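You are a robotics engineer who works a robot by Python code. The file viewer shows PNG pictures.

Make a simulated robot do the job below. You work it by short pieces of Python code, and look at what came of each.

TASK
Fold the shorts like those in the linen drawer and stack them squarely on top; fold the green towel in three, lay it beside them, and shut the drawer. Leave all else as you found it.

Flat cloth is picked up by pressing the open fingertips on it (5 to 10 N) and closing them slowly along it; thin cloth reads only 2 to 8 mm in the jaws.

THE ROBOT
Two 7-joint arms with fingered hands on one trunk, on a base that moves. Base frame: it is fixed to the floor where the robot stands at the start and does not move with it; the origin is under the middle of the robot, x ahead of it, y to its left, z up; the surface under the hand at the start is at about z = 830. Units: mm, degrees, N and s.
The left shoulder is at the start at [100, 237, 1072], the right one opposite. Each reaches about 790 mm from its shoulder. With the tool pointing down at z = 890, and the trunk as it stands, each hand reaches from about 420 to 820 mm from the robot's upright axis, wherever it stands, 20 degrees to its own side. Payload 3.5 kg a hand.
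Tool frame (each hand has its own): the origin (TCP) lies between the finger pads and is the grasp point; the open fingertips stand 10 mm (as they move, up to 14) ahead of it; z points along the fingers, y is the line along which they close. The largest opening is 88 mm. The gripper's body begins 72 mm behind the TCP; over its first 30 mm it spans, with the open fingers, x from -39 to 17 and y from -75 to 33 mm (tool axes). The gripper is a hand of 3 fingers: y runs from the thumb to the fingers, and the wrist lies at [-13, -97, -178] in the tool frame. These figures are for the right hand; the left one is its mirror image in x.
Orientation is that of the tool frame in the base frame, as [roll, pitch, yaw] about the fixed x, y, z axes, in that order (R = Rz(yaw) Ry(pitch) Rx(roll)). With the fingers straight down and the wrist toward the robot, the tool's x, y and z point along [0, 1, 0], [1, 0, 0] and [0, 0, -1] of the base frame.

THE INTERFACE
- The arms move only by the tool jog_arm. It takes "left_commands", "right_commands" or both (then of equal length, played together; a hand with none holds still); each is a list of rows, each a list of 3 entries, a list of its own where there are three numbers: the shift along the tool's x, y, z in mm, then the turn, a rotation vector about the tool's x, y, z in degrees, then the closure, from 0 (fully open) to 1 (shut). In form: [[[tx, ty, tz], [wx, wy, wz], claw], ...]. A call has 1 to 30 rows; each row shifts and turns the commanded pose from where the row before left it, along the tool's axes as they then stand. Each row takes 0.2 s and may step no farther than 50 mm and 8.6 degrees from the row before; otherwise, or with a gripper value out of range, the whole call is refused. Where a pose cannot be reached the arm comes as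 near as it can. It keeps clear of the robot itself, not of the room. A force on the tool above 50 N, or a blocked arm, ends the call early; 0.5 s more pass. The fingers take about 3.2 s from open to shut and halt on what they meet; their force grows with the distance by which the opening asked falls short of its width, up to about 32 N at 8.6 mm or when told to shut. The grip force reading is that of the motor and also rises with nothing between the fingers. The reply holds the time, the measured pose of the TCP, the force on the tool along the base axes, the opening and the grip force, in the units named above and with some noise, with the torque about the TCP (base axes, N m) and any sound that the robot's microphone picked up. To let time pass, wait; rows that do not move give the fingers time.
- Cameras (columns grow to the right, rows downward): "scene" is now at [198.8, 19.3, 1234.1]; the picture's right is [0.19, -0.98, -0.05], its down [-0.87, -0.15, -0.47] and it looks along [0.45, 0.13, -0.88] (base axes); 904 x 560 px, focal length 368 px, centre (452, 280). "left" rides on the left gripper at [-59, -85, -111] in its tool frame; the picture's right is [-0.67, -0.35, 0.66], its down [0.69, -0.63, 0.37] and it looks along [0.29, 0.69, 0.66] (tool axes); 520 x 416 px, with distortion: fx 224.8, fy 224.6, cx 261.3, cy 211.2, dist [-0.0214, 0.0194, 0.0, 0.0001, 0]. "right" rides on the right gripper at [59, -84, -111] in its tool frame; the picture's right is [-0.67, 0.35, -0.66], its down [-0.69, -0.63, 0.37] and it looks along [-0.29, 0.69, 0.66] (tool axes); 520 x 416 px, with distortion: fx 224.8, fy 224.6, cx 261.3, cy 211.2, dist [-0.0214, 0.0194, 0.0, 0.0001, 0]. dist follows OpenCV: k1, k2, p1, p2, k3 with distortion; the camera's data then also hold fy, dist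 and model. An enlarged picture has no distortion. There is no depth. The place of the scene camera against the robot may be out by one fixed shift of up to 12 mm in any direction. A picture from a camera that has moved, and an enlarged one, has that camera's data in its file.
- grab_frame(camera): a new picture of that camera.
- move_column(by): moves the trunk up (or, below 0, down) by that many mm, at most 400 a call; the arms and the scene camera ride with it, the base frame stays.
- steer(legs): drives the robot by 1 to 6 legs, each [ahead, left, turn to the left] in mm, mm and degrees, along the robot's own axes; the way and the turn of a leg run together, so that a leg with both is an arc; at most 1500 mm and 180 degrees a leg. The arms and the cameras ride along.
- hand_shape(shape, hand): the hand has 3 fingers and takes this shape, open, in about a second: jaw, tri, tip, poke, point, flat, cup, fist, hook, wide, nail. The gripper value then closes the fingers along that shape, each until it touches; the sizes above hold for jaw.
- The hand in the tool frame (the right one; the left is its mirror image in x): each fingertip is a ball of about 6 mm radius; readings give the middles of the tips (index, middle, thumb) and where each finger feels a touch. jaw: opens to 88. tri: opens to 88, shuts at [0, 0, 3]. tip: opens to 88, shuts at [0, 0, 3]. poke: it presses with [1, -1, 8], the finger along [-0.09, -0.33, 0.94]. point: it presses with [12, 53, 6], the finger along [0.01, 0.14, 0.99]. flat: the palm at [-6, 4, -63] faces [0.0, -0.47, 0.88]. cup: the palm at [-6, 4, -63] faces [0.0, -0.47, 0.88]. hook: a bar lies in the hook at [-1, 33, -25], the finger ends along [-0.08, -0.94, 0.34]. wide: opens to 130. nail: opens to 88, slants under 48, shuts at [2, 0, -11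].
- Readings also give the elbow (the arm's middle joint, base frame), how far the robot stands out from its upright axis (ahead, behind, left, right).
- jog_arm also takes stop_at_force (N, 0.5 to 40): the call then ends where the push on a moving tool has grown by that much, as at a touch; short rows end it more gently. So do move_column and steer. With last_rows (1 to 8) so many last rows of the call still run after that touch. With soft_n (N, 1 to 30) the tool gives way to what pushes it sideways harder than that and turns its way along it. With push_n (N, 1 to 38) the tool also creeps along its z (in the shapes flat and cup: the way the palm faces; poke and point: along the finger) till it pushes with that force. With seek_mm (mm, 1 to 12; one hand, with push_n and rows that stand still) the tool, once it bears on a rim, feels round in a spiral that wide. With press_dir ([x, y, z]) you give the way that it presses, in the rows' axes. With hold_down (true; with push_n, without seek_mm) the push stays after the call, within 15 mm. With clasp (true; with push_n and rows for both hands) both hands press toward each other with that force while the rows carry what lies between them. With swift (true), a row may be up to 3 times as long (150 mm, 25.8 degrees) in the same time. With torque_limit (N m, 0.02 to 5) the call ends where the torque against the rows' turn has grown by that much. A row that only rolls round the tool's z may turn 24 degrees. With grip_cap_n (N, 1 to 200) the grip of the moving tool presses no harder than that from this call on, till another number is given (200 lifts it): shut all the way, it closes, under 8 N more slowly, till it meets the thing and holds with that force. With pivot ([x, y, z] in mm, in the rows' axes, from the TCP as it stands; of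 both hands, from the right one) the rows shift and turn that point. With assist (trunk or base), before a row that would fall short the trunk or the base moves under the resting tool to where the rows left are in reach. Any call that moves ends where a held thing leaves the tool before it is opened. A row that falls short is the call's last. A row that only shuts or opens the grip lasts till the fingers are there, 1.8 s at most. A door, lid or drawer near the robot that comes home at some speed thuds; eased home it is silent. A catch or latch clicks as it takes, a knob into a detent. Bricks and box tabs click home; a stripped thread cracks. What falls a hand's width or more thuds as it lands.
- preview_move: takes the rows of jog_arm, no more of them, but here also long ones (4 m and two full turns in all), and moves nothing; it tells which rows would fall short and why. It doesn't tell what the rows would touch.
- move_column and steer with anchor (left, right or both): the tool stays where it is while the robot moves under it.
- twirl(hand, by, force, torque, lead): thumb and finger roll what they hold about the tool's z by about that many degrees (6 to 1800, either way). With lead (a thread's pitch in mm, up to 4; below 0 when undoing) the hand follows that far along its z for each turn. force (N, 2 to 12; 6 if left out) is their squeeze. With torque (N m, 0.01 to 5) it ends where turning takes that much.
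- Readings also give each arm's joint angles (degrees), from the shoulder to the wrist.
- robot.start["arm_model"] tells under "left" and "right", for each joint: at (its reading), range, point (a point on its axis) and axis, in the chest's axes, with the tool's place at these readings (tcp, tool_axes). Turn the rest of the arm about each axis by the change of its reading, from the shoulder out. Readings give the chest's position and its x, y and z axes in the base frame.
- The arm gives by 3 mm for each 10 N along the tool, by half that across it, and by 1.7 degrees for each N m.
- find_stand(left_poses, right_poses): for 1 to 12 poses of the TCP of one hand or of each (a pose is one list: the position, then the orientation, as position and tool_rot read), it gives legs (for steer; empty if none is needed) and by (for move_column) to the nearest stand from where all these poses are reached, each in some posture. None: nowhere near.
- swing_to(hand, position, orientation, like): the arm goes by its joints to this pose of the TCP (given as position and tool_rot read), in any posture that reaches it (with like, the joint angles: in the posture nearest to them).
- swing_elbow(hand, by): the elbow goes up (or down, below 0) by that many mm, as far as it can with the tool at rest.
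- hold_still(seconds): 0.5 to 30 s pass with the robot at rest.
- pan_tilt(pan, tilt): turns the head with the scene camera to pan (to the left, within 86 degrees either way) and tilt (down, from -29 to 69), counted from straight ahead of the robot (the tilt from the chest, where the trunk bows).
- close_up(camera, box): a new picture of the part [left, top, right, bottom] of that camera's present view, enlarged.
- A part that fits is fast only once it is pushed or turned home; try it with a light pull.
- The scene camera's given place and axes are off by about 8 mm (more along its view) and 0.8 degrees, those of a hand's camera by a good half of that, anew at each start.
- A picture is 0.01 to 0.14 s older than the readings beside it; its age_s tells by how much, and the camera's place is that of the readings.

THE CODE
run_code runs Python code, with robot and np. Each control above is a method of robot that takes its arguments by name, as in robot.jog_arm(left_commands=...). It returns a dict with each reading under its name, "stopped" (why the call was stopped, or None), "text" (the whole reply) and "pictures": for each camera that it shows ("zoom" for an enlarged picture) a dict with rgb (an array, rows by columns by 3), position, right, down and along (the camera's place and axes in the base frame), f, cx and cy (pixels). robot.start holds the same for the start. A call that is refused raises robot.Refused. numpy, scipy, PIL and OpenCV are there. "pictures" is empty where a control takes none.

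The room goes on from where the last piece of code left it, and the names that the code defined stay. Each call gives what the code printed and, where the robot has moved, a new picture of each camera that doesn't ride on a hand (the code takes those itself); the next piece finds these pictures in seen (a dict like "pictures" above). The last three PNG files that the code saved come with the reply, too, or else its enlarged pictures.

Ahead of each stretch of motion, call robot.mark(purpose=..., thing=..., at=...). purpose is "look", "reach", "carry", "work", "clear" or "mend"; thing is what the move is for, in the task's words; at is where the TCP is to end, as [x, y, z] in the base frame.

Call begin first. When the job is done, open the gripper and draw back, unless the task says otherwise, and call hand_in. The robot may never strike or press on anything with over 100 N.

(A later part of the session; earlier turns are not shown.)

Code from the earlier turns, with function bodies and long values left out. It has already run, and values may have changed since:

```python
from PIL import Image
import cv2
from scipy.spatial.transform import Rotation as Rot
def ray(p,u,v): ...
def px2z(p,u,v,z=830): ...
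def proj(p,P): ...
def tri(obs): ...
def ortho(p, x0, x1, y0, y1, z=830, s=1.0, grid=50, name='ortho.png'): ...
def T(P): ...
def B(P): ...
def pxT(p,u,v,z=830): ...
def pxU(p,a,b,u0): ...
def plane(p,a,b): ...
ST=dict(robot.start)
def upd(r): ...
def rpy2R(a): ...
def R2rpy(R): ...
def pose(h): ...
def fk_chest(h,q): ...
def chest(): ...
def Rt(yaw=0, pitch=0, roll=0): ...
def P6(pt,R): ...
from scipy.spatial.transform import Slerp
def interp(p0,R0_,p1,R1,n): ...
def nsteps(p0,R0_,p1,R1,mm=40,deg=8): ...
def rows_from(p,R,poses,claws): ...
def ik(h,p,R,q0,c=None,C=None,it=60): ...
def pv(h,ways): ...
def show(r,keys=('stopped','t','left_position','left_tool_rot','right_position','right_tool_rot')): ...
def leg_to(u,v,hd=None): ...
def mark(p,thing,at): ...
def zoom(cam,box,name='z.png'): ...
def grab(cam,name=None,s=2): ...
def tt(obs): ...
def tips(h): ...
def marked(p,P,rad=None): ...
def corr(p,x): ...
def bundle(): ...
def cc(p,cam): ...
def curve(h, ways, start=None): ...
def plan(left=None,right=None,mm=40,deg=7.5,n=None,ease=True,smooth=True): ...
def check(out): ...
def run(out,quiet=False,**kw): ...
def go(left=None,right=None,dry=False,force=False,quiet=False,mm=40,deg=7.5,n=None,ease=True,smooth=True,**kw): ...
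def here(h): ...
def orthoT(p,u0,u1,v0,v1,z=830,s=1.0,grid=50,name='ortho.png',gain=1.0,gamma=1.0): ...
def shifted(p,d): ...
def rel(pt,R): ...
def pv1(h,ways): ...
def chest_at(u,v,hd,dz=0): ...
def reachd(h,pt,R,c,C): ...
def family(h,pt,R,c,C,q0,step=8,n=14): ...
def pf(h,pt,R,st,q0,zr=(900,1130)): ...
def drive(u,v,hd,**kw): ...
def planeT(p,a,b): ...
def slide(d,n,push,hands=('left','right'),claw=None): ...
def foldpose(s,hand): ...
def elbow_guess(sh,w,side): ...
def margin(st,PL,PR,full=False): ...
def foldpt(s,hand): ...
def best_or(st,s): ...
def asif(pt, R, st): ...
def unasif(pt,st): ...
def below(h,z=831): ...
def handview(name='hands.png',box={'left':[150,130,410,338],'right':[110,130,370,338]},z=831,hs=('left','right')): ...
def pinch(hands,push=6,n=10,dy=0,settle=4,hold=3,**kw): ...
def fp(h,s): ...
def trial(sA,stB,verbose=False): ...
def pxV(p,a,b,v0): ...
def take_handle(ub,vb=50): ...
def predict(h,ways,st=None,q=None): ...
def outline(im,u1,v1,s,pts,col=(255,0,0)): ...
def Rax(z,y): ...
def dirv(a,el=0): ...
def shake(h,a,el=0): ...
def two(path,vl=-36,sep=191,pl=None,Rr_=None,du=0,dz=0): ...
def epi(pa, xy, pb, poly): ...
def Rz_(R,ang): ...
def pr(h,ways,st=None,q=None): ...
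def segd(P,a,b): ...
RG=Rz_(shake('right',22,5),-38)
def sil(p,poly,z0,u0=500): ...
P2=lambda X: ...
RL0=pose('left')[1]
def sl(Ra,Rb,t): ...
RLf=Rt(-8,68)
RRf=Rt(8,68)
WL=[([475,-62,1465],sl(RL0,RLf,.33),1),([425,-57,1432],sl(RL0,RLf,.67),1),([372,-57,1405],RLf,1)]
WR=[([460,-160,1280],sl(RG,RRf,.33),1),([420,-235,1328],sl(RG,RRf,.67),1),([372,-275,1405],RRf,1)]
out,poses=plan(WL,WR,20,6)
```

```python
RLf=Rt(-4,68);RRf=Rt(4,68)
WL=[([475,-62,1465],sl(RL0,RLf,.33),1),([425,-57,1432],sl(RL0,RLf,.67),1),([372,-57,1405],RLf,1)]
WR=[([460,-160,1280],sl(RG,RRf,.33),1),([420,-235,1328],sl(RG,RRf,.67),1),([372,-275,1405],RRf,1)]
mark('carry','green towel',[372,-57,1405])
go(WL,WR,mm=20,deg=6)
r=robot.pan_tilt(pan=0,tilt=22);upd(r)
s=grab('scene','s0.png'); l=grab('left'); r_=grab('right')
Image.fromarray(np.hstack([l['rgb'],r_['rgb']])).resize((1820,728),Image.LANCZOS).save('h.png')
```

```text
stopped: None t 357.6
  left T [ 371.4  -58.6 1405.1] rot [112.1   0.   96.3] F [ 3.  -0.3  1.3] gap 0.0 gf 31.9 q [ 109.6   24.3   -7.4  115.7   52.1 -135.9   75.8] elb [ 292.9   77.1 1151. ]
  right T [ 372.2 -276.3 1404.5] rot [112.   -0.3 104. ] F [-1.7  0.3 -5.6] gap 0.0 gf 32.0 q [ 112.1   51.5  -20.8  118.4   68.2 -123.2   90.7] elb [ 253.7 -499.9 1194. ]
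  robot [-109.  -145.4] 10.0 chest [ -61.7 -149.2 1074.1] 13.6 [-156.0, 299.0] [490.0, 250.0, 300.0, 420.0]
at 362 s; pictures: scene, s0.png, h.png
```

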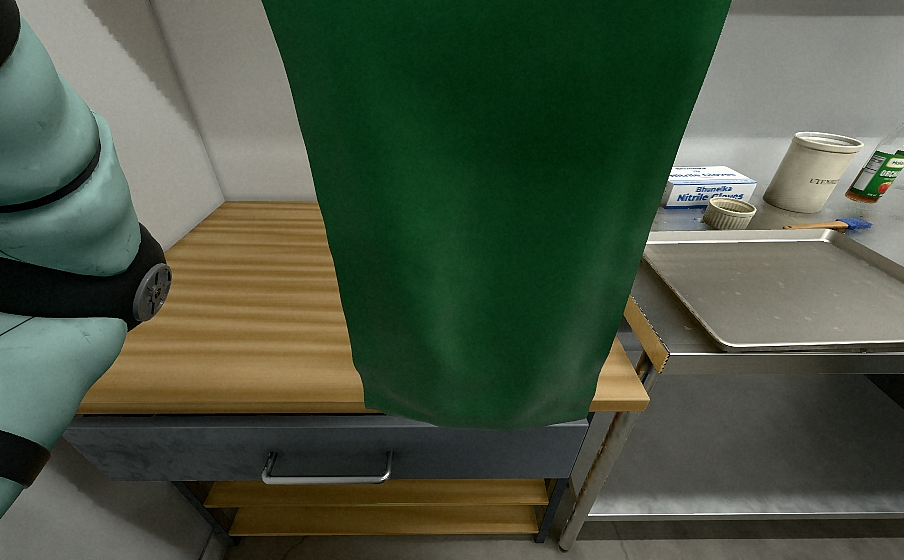

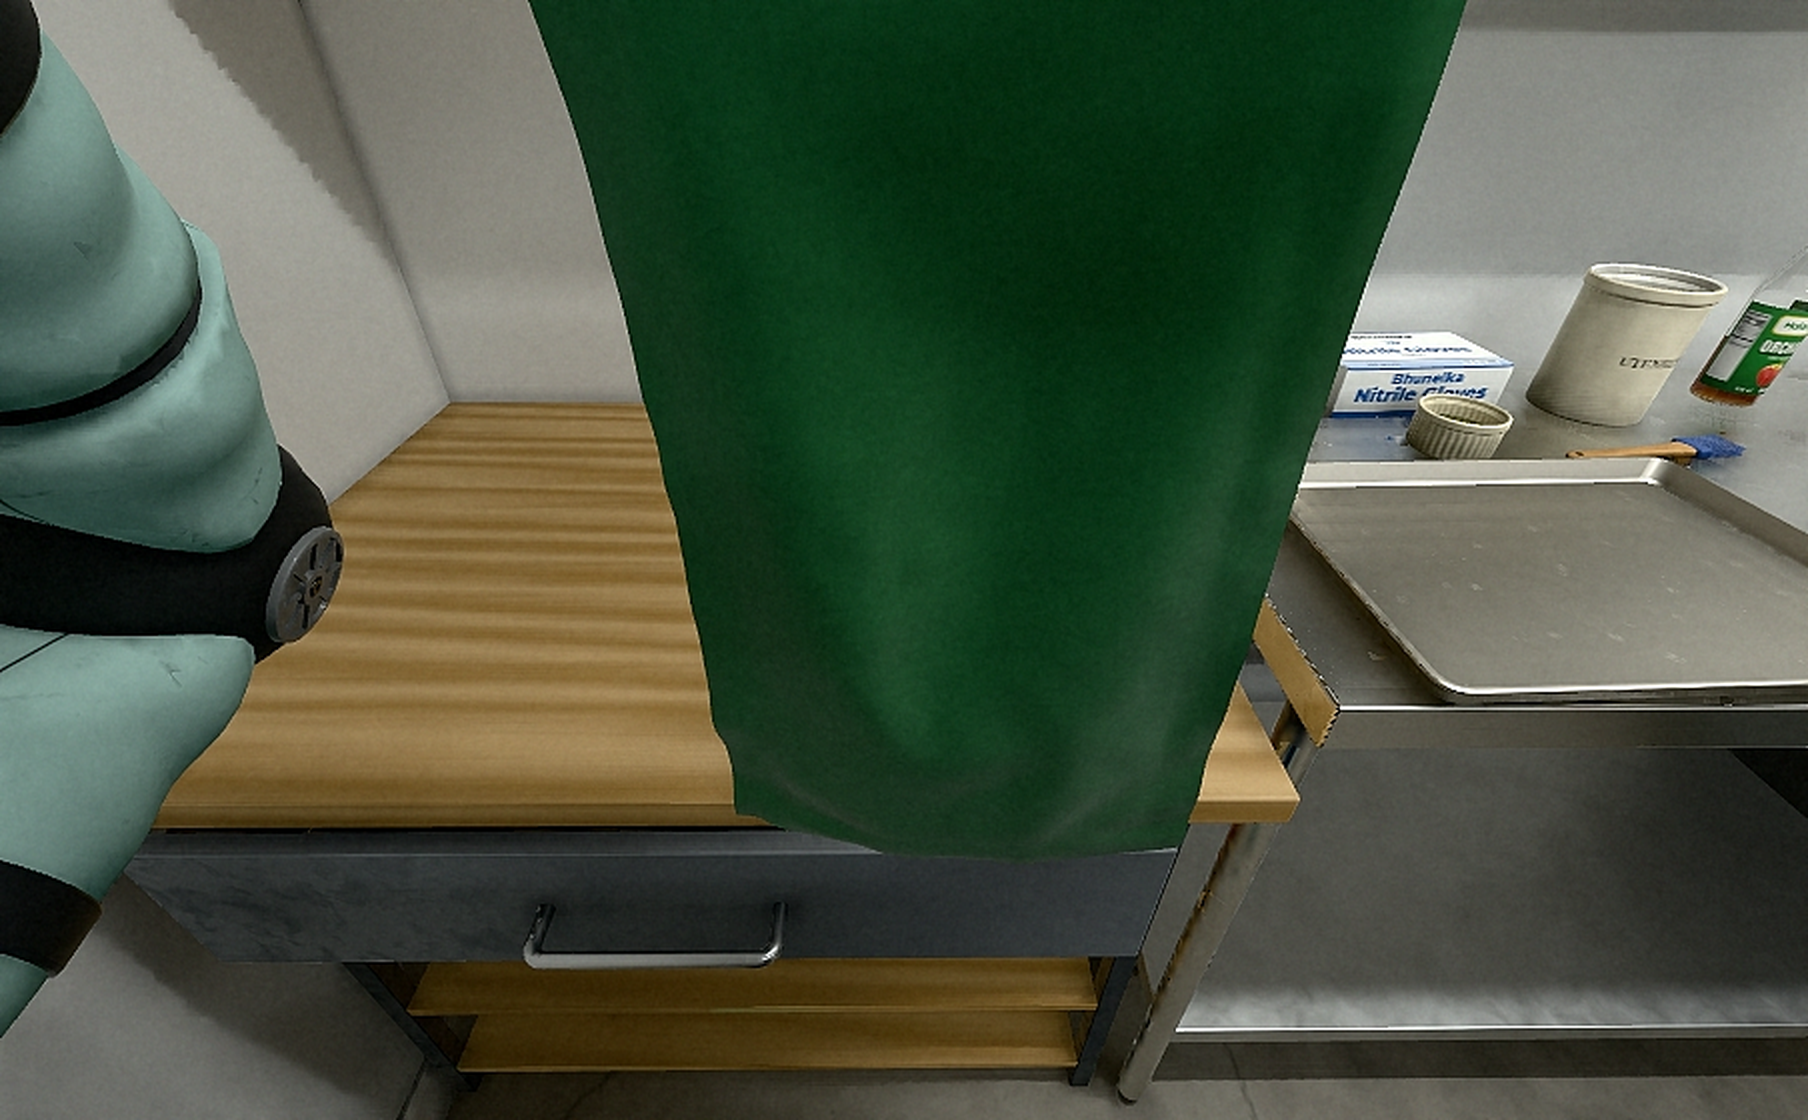

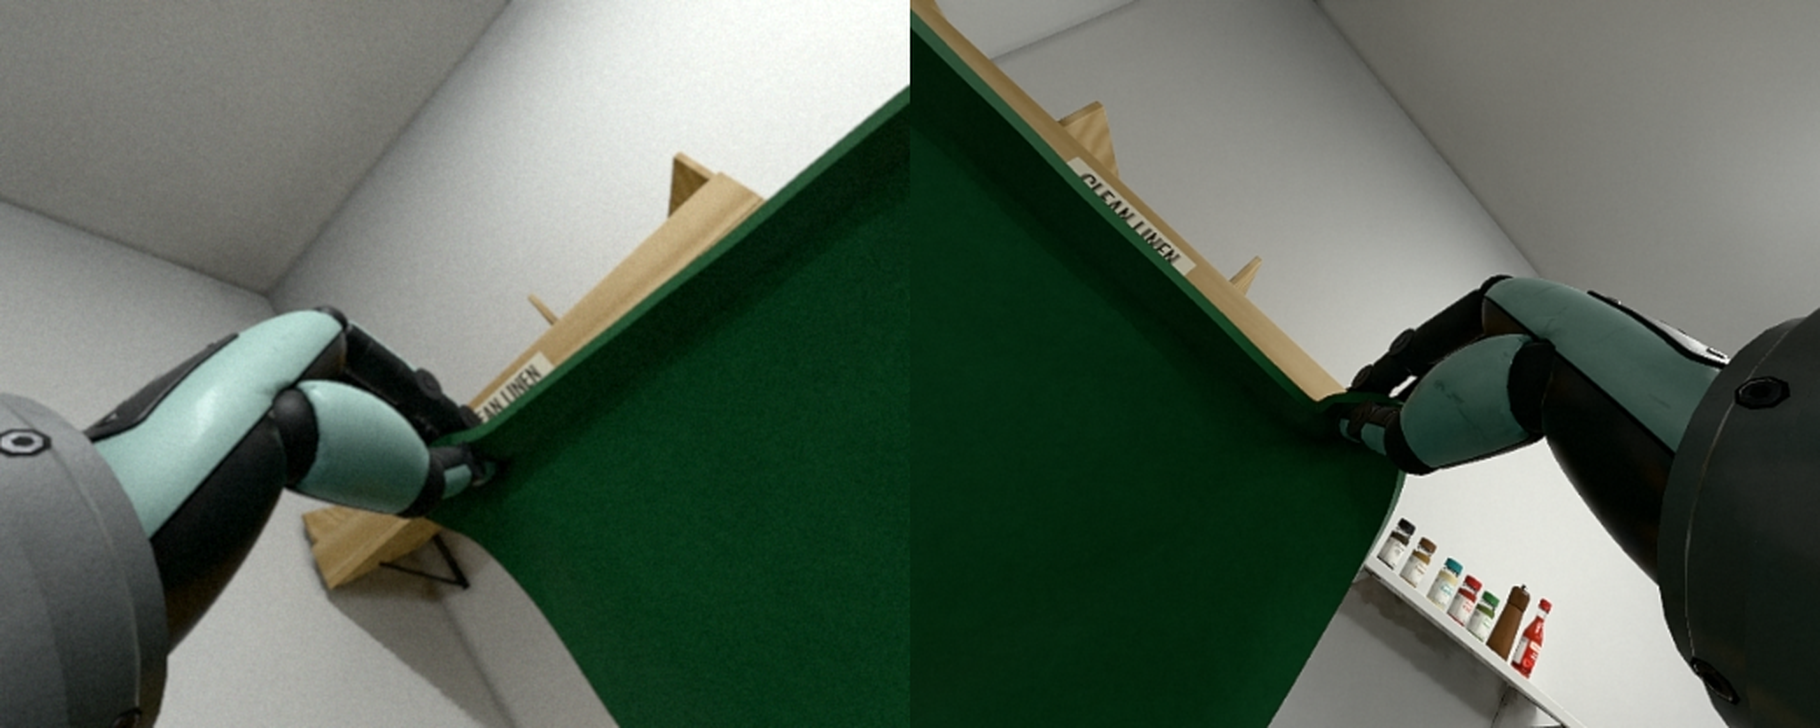

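```python
S=cc(s,'scene')
for xy in [(368,407),(450,426),(505,429),(587,423)]:
    print(xy,[pxT(S,*xy,z).round() for z in (835,850,865)])
print('table edge',pxT(S,300,400,830),pxT(S,620,400,830))
def two2(path,vl=-57,sep=220,yw=4):
    return [([u,vl,z],Rt(-yw,p_),1) for u,z,p_ in path],[([u,vl-sep,z],Rt(yw,p_),1) for u,z,p_ in path]
path=[(365,1330,62),(420,1300,58),(520,1240,52),(620,1160,48),(700,1090,48),(760,1030,50)]
WL,WR=two2(path);predict('left',WL);predict('right',WR)
```

```text
(368, 407) [array([428., -40., 835.]), array([418., -44., 850.]), array([407., -48., 865.])]
(450, 426) [array([ 399., -154.,  835.]), array([ 390., -154.,  850.]), array([ 381., -154.,  865.])]
(505, 429) [array([ 395., -227.,  835.]), array([ 386., -225.,  850.]), array([ 377., -222.,  865.])]
(587, 423) [array([ 404., -338.,  835.]), array([ 395., -332.,  850.]), array([ 385., -326.,  865.])]
table edge [442.8  60.4 830. ] [ 444.5 -399.2  830. ]
   left [ 365  -57 1330] [ 100.   16.   -5.  126.   57. -151.   81.] 0.0 elb [ 298.   50. 1087.] wr [ 164.  -30. 1328.]
   left [ 420  -57 1300] [  94.   24.  -10.  121.   52. -134.   78.] 0.0 elb [ 299.   98. 1068.] wr [ 219.  -30. 1312.]
   left [ 520  -57 1240] [  88.   31.  -17.  107.   42. -107.   71.] 0.0 elb [ 292.  138. 1043.] wr [ 322.  -30. 1273.]
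   left [ 620  -57 1160] [ 84.  31. -25.  88.  31. -81.  65.] 0.0 elb [ 288.  145. 1025.] wr [ 424.  -31. 1207.]
   left [ 700  -57 1090] [ 86.  28. -31.  66.  19. -56.  62.] 0.0 elb [ 291.  124. 1023.] wr [ 504.  -31. 1137.]
   left [ 760  -57 1030] [ 91.  20. -36.  35.   0. -29.  66.] 0.0 elb [ 296.   72. 1039.] wr [ 563.  -31. 1070.]
   right [ 365 -277 1330] [ 105.   53.  -22.  129.   77. -133.  103.] 0.0 elb [ 256. -519. 1161.] wr [ 164. -304. 1328.]
   right [ 420 -277 1300] [  98.   51.  -23.  123.   66. -121.   93.] 0.0 elb [ 263. -519. 1128.] wr [ 219. -304. 1312.]
   right [ 520 -277 1240] [ 91.  49. -28. 109.  51. -99.  81.] 0.0 elb [ 268. -517. 1089.] wr [ 322. -304. 1273.]
   right [ 620 -277 1160] [ 87.  44. -35.  90.  38. -76.  72.] 0.0 elb [ 275. -499. 1060.] wr [ 424. -303. 1207.]
   right [ 700 -277 1090] [ 87.  37. -41.  68.  25. -53.  68.] 0.0 elb [ 285. -464. 1044.] wr [ 504. -303. 1137.]
   right [ 760 -277 1030] [ 91.  26. -45.  39.   7. -28.  70.] 0.1 elb [ 295. -404. 1042.] wr [ 563. -303. 1070.]
at 362 s; pictures: none, as the robot has not moved
```

```python
path=[(357,1378,65),(365,1347,62),(435,1344,58),(520,1322,55),(600,1260,51),(670,1185,48)]
WL,WR=two2(path,vl=-57,sep=221)
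mark('carry','green towel',[670,-57,1185])
go(WL,WR,mm=20,deg=6)
s=grab('scene','s0.png');S=cc(s,'scene');zz=cc(zoom('scene',[340,280,620,453],'z1.png'),'scene')
orthoT(S,330,800,-420,80,z=835,s=2,gain=1.3,gamma=.8,name='o.png');
```

```text
stopped: None t 367.2
  left T [ 670.7  -56.8 1186.1] rot [131.5   0.   96. ] F [ 1.3 -0.3  0.3] gap 0.0 gf 31.9 q [ 92.3  28.9 -24.2  72.   29.1 -70.7  57.1] elb [ 297.6  121.  1061. ]
  right T [ 671.1 -277.7 1186.2] rot [131.5   0.2 104. ] F [-1.6  0.2 -1.8] gap 0.0 gf 31.5 q [ 94.2  40.2 -35.5  74.3  37.2 -66.2  63. ] elb [ 287.8 -468.3 1085. ]
  robot [-109.  -145.4] 10.0 chest [ -59.8 -149.  1073.1] 13.8 [-156.0, 299.0] [790.0, 250.0, 350.0, 400.0]
at 368 s; pictures: scene, s0.png, z1.png, o.png
```

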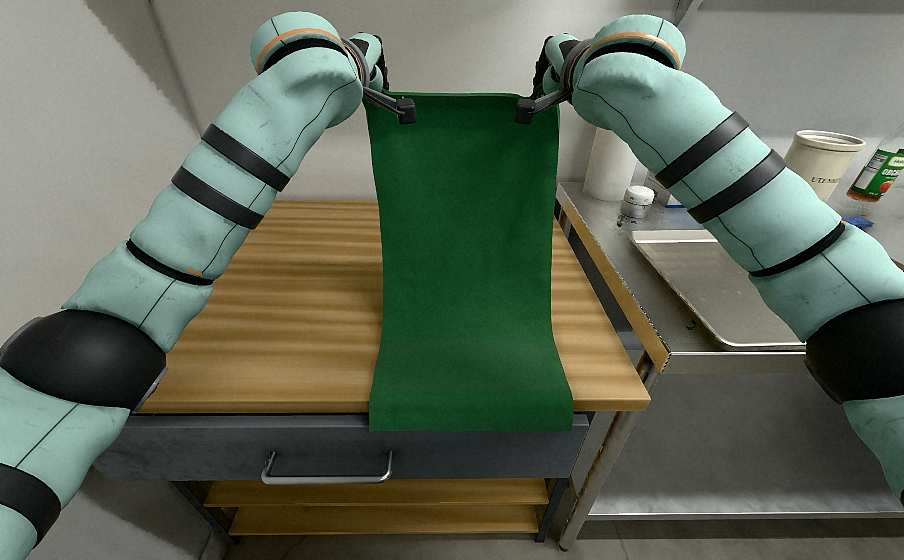

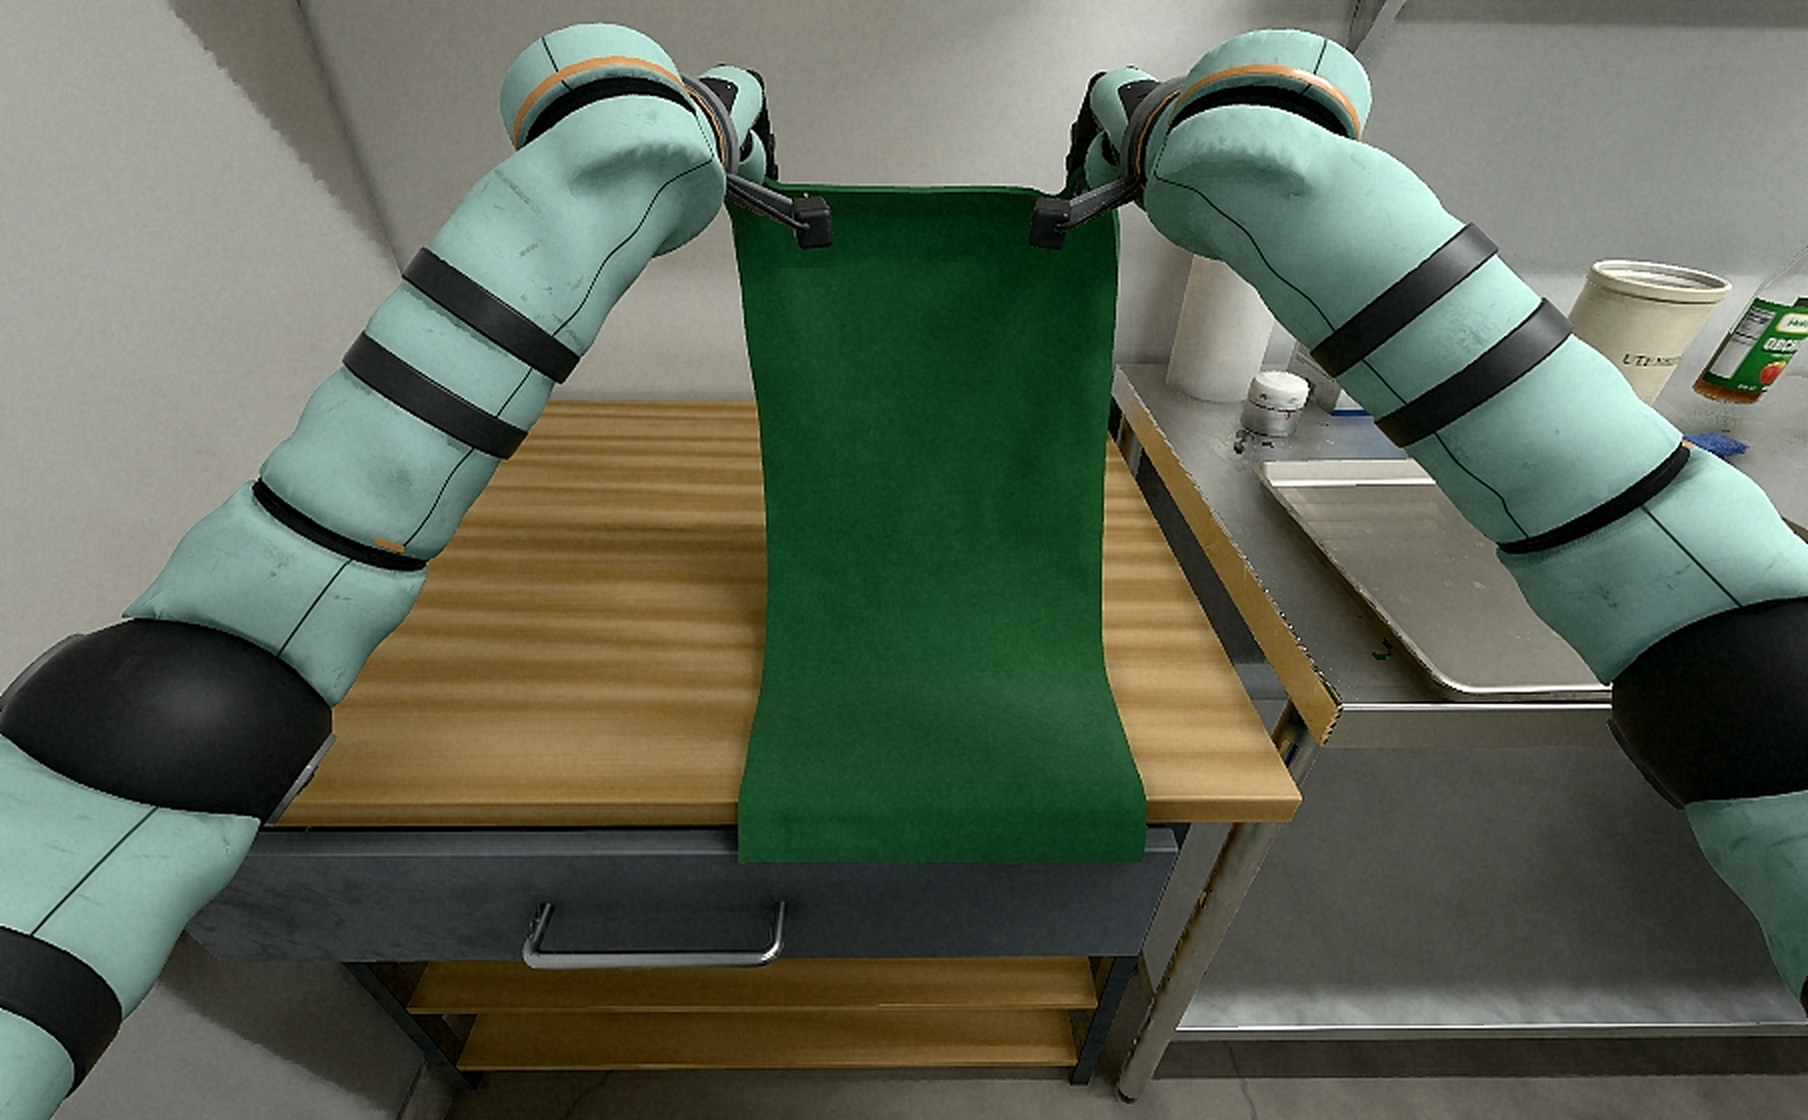

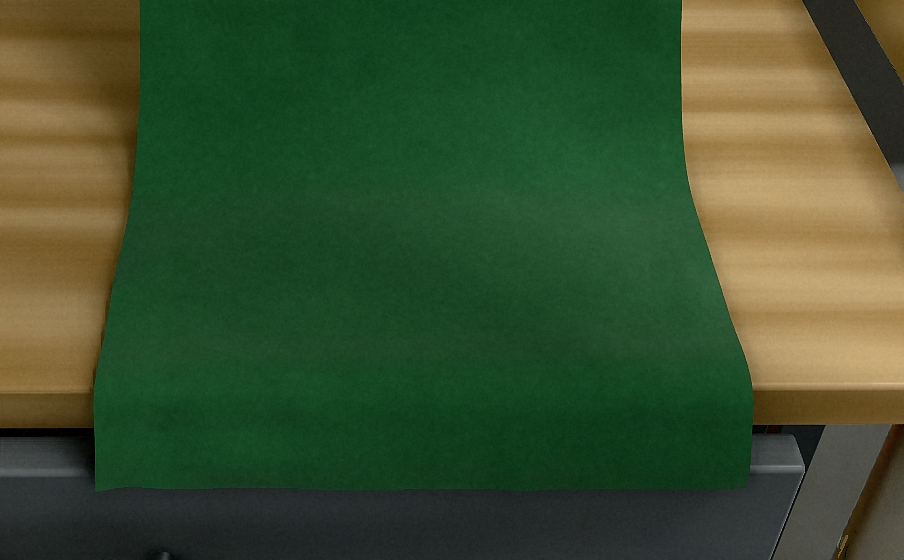

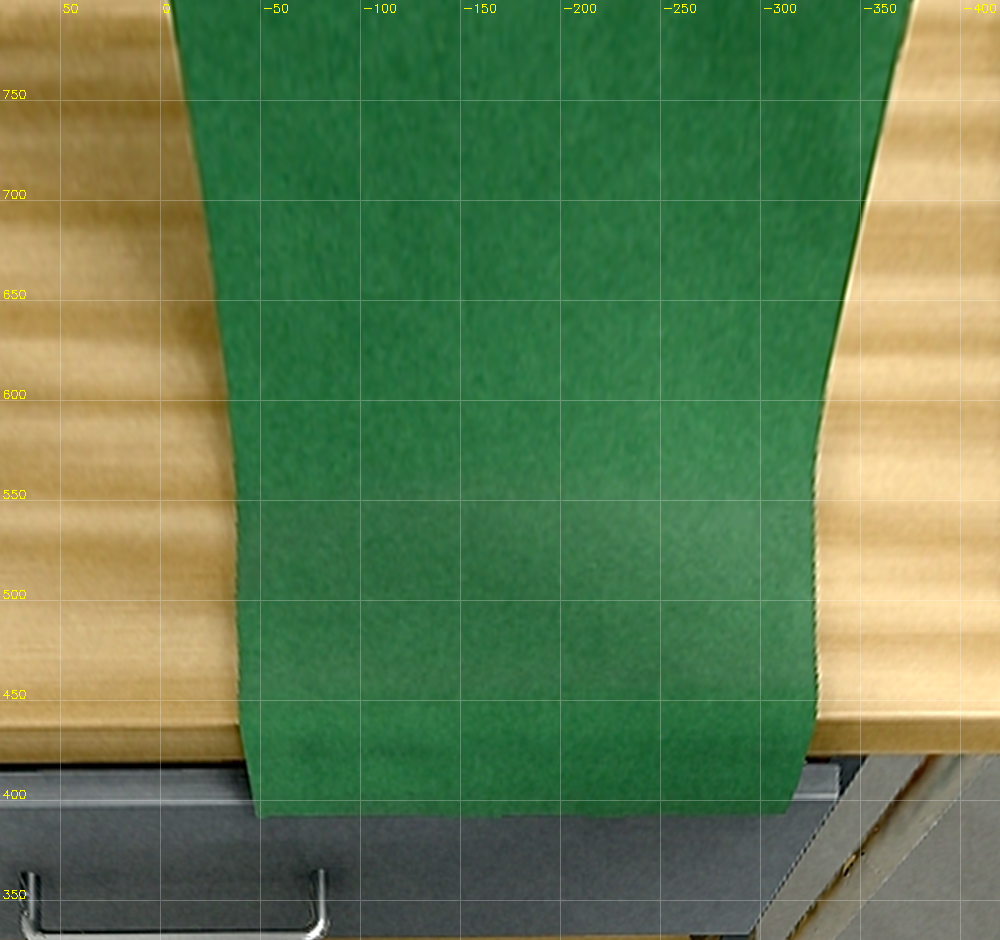

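```python
print('cam',T(S['position']))
for xy in [(367,110),(372,160),(558,115),(557,160)]: print(pxU(S,*xy,688).round())
def lip(zz,l,r,W=289):
    a=pxT(zz,*l,836);b=pxT(zz,*r,836);o=T(zz['position']);k=W/np.linalg.norm(a-b)
    return (o+(a-o)*k).round(),(o+(b-o)*k).round()
print('W',pxT(zz,111,290,836),pxT(zz,724,290,836));print(lip(zz,(96,490),(748,488)))
WL,WR=two2([(705,1192,50),(738,1195,52)],vl=-59,sep=221)
mark('work','green towel',[738,-59,1195])
go(WL,WR,mm=16,deg=6)
s=grab('scene');S=cc(s,'scene');zz=cc(zoom('scene',[340,280,620,453],'z1.png'),'scene')
orthoT(S,330,800,-420,80,z=836,s=2,gain=1.3,gamma=.8,name='o.png');
```

```text
cam [ 120.7 -153.3 1279.1]
[ 688.  -33. 1163.]
[ 688.  -32. 1092.]
[ 688. -307. 1158.]
[ 688. -317. 1093.]
W [492.5 -38.5 836. ] [ 493.9 -328.9  836. ]
(array([416., -40., 793.]), array([ 418., -329.,  793.]))
stopped: None t 370.5
  left T [ 738.3  -59.2 1194.3] rot [128.4   0.2  96. ] F [ 1.  -0.4  1.3] gap 0.0 gf 32.2 q [103.   24.2 -28.5  42.6  21.9 -46.   49.9] elb [ 299.4   79.  1108. ]
  right T [ 738.7 -280.4 1195.1] rot [128.5  -0.1 104.1] F [-2.4 -0.4 -2.5] gap 0.0 gf 32.2 q [102.8  32.6 -38.9  46.3  31.5 -43.9  52. ] elb [ 295.8 -417.  1116. ]
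  robot [-109.  -145.4] 10.0 chest [ -59.5 -149.  1073. ] 13.8 [-156.0, 299.0] [860.0, 250.0, 300.0, 340.0]
at 372 s; pictures: scene, z1.png, o.png
```

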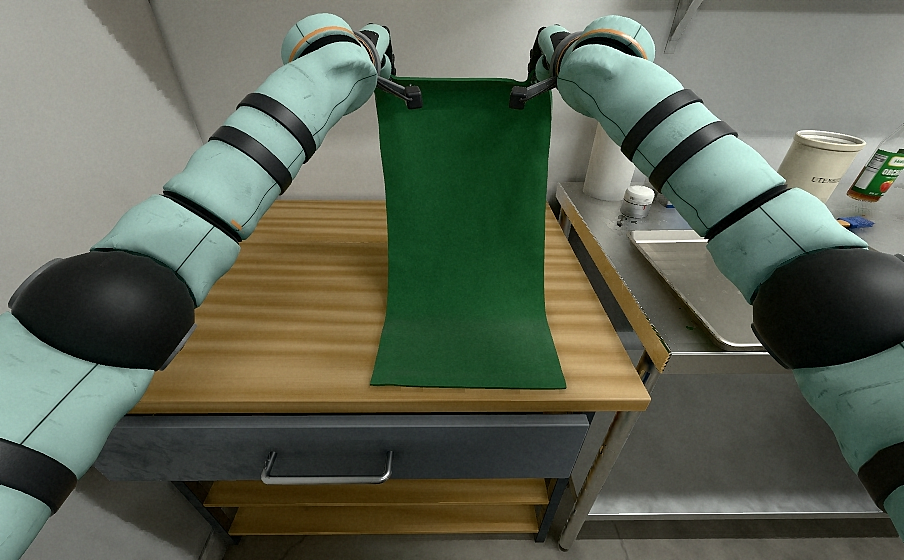

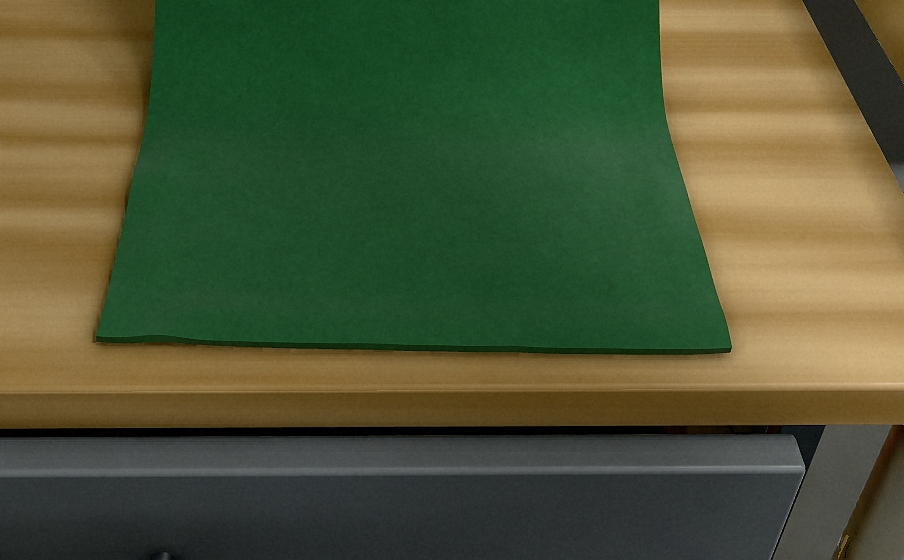

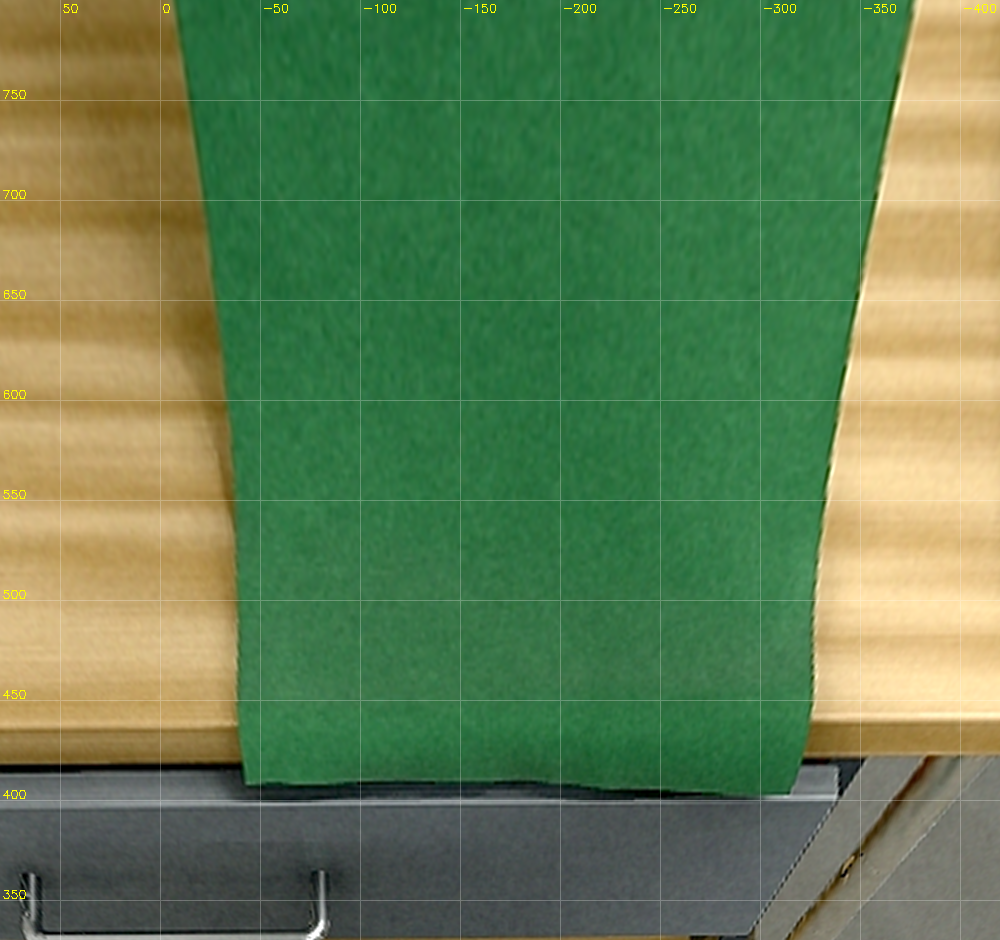

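```python
s=grab('scene');S=cc(s,'scene');zz=cc(zoom('scene',[340,280,620,453],None),'scene')
print('A corners',pxT(zz,96,338,836),pxT(zz,732,348,836))
zt=cc(zoom('scene',[340,40,620,213],'z1.png'),'scene');zm=cc(zoom('scene',[340,160,620,333],None),'scene')
def gmask(rgb):
    a=cv2.GaussianBlur(rgb,(0,0),1).astype(int);return (a[...,1]>a[...,0]*1.35+4)&(a[...,1]>a[...,2]*1.15)&(a[...,0]<90)
prof=[]
for p,rows in((zz,range(330,0,-30)),(zm,range(380,150,-40)),(zt,range(540,230,-40))):
    m=gmask(p['rgb'])
    for y in rows:
        x0=x1=430
        while m[y,x0-1]: x0-=1
        while m[y,x1+1]: x1+=1
        o,d0=ray(p,x0-.5,y);_,d1=ray(p,x1+.5,y);o=T(o);d0=T(d0);d1=T(d1)
        al=T(p['along']);d0=d0/(d0@al);d1=d1/(d1@al);k=290/np.linalg.norm(d0-d1)
        prof.append((o+k*d0,o+k*d1))
for a,b in prof: print(a.round(),b.round())
orthoT(S,400,800,-420,80,z=836,s=2,gain=1.3,gamma=.8,name='o.png');
```

```text
A corners [465.  -36.4 836. ] [ 460.7 -324.2  836. ]
[472. -35. 832.] [ 472. -325.  834.]
[491. -36. 830.] [ 491. -326.  833.]
[510. -36. 830.] [ 509. -326.  832.]
[529. -36. 831.] [ 528. -326.  833.]
[550. -36. 830.] [ 550. -326.  832.]
[571. -36. 830.] [ 571. -326.  832.]
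[594. -37. 830.] [ 594. -327.  832.]
[618. -37. 831.] [ 618. -327.  833.]
[635. -37. 838.] [ 635. -327.  840.]
[649. -37. 848.] [ 649. -327.  851.]
[661. -37. 861.] [ 661. -327.  863.]
[675. -38. 877.] [ 675. -328.  879.]
[690. -37. 895.] [ 690. -327.  897.]
[701. -37. 915.] [ 701. -327.  917.]
[714. -37. 934.] [ 713. -327.  936.]
[724. -37. 955.] [ 723. -327.  957.]
[734. -36. 975.] [ 733. -326.  977.]
[739. -36. 989.] [ 739. -326.  991.]
[ 746.  -35. 1010.] [ 746. -325. 1012.]
[ 752.  -35. 1031.] [ 752. -325. 1033.]
[ 757.  -34. 1051.] [ 757. -324. 1053.]
[ 760.  -32. 1072.] [ 760. -322. 1074.]
[ 763.  -32. 1092.] [ 763. -322. 1094.]
[ 769.  -32. 1111.] [ 768. -322. 1113.]
[ 775.  -31. 1129.] [ 775. -321. 1131.]
at 373 s; pictures: z1.png, o.png
```

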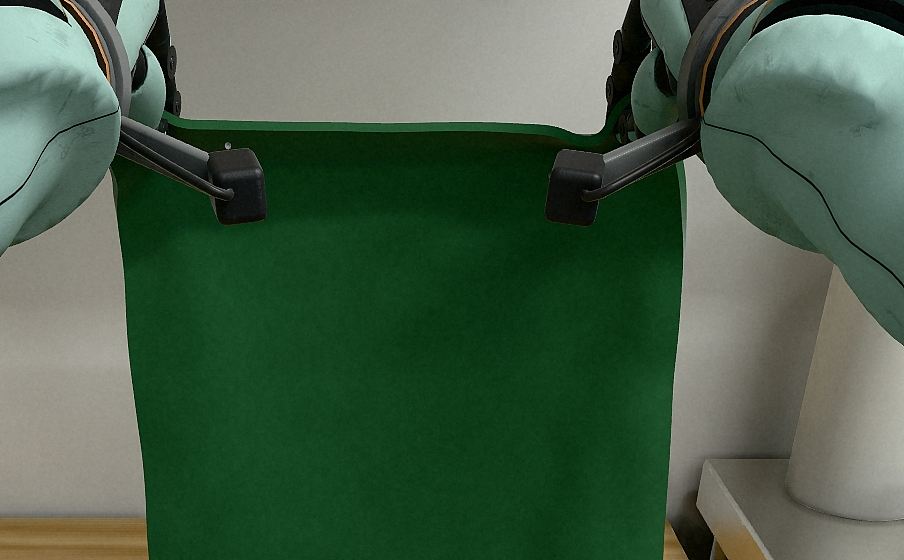

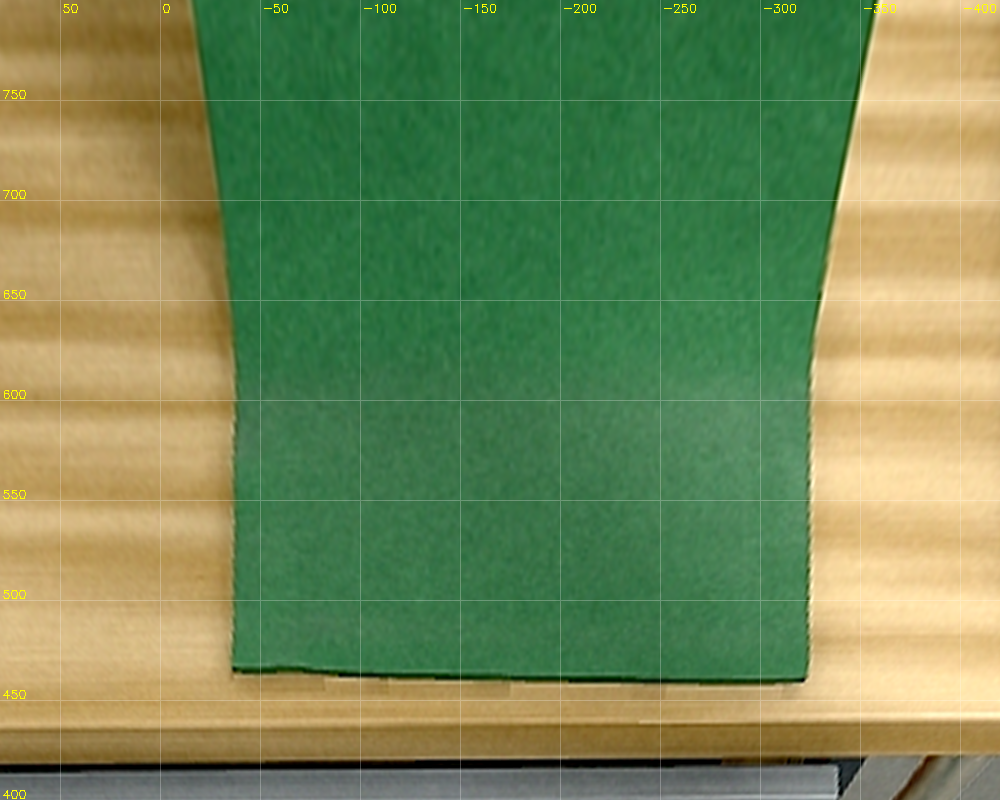

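```python
mark('work','green towel',[725,-64,878])
WL,WR=two2([(750,1092,50)],vl=-63,sep=221)
go(WL,WR,mm=20,deg=6,quiet=True)
drive(-54,-150,0)
print(here('left'),here('right'))
path=[(810,1030,48),(792,965,45),(755,908,42),(726,878,40)]
WL,WR=two2(path,vl=-64,sep=221)
go(WL,WR,mm=16,deg=6)
r=robot.pan_tilt(pan=0,tilt=30);upd(r)
s=grab('scene');S=cc(s,'scene');zz=cc(zoom('scene',[320,130,640,360],'z1.png'),'scene')
orthoT(zz,420,920,-420,60,z=840,s=2,gain=1.3,gamma=.8,name='o.png');
```

```text
stopped: None t 377.5
  left T [ 804.   -66.7 1092.5] rot [129.9  -0.2  96. ] F [ 1.4 -1.6  0.1] gap 0.0 gf 31.5 q [ 93.3  22.7 -31.8  45.1  11.8 -40.6  58.1] elb [ 352.5   80.8 1054. ]
  right T [ 803.8 -288.4 1092.7] rot [129.9   0.1 104.1] F [ 0.5 -0.5 -3.1] gap 0.0 gf 32.1 q [ 92.5  31.6 -40.3  49.7  20.  -38.5  60.2] elb [ 349.  -432.5 1061. ]
  robot [ -49.4 -153.5] 9.8 chest [  -5.3 -153.2 1073.7] 13.8 [-156.0, 298.0] [870.0, 260.0, 310.0, 360.0]
[ 804.   -66.7 1092.5] [ 803.8 -288.4 1092.7]
stopped: None t 383.1
  left T [726.1 -64.5 877.9] rot [140.1   0.2  96.2] F [1.7 0.9 0.7] gap 0.0 gf 31.8 q [ 64.9  21.4 -31.1  69.5   2.5 -50.3  67.3] elb [299.8 121.6 911. ]
  right T [ 726.7 -285.5  877.6] rot [139.8   0.1 104.1] F [ 0.2 -0.  -0.6] gap 0.0 gf 31.7 q [ 64.9  30.5 -37.1  72.3   6.9 -47.5  71.3] elb [ 298.3 -471.2  925. ]
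  robot [ -49.6 -153.5] 9.8 chest [  -6.6 -153.3 1073.8] 13.7 [-156.0, 298.0] [800.0, 260.0, 350.0, 400.0]
at 384 s; pictures: scene, z1.png, o.png
```

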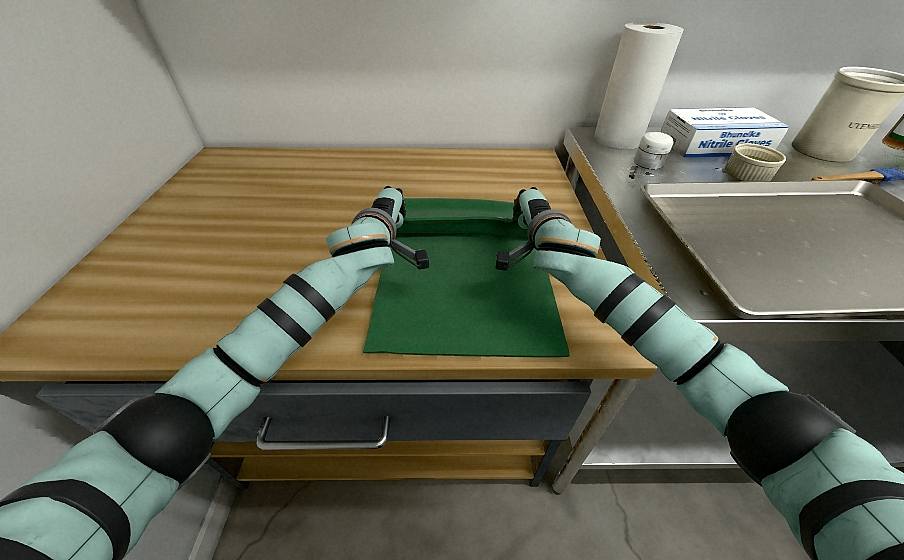

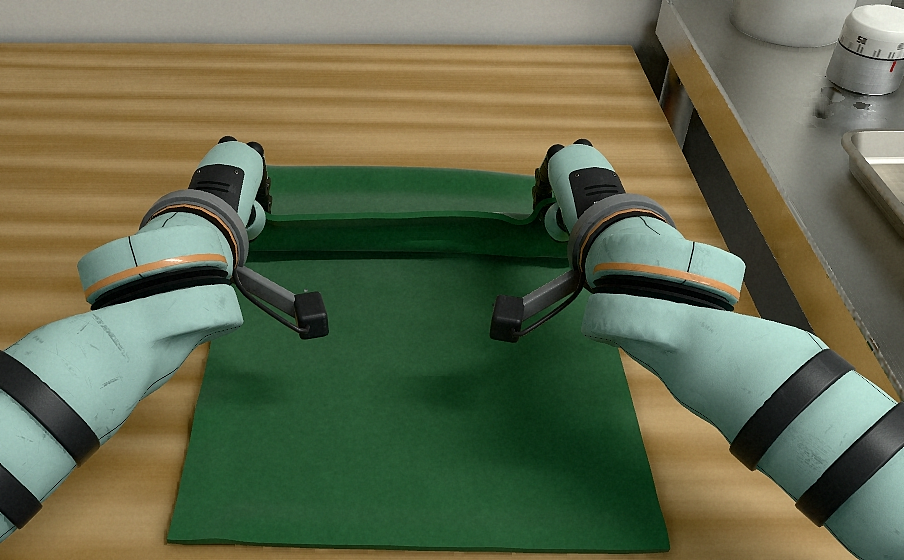

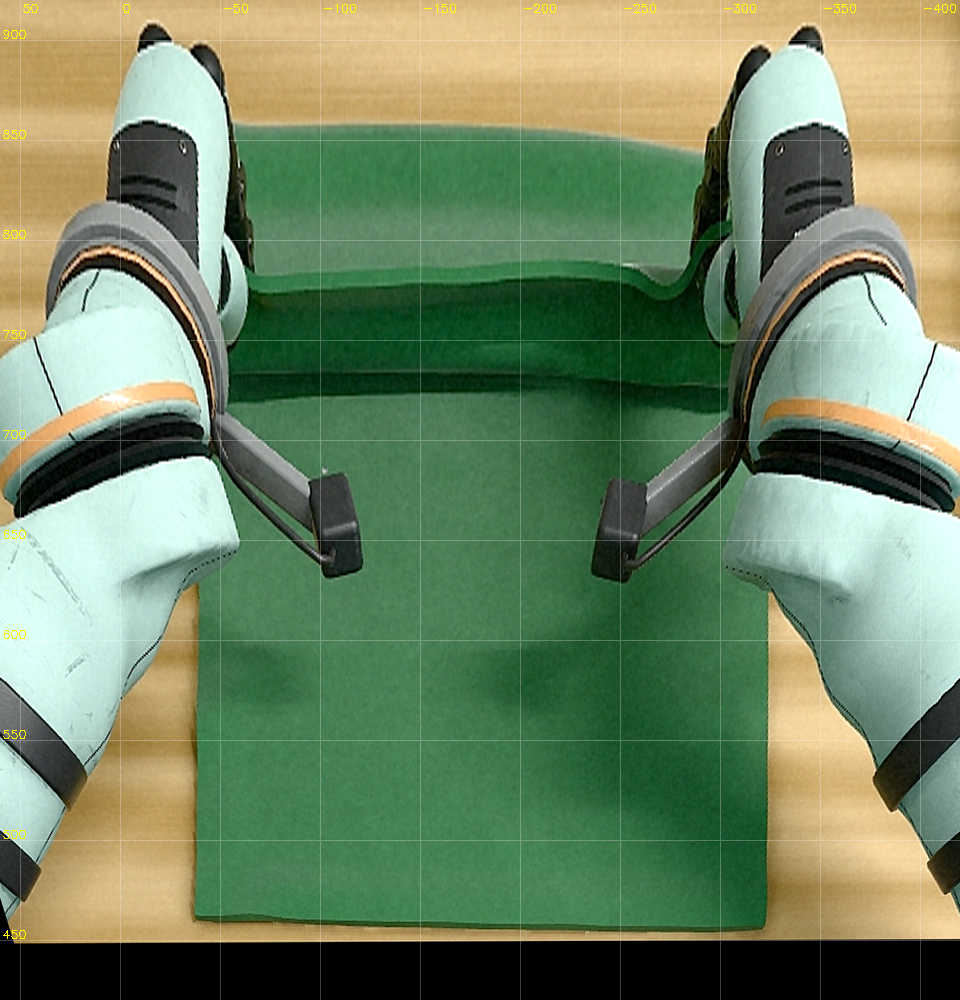

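```python
l=grab('left'); r_=grab('right')
Image.fromarray(np.clip(255*(np.hstack([l['rgb'],r_['rgb']])/255*1.3)**.75,0,255).astype(np.uint8)).resize((1820,728),Image.LANCZOS).save('h.png')
z2=cc(zoom('scene',[380,165,550,270],None),'scene')
Image.fromarray(np.clip(255*(z2['rgb']/255*1.4)**.7,0,255).astype(np.uint8)).resize((1356,840),Image.LANCZOS).save('z1.png')
print(T(S['position']))
```

```text
[ 166.7 -157.5 1266.7]
at 384 s; pictures: h.png, z1.png
```

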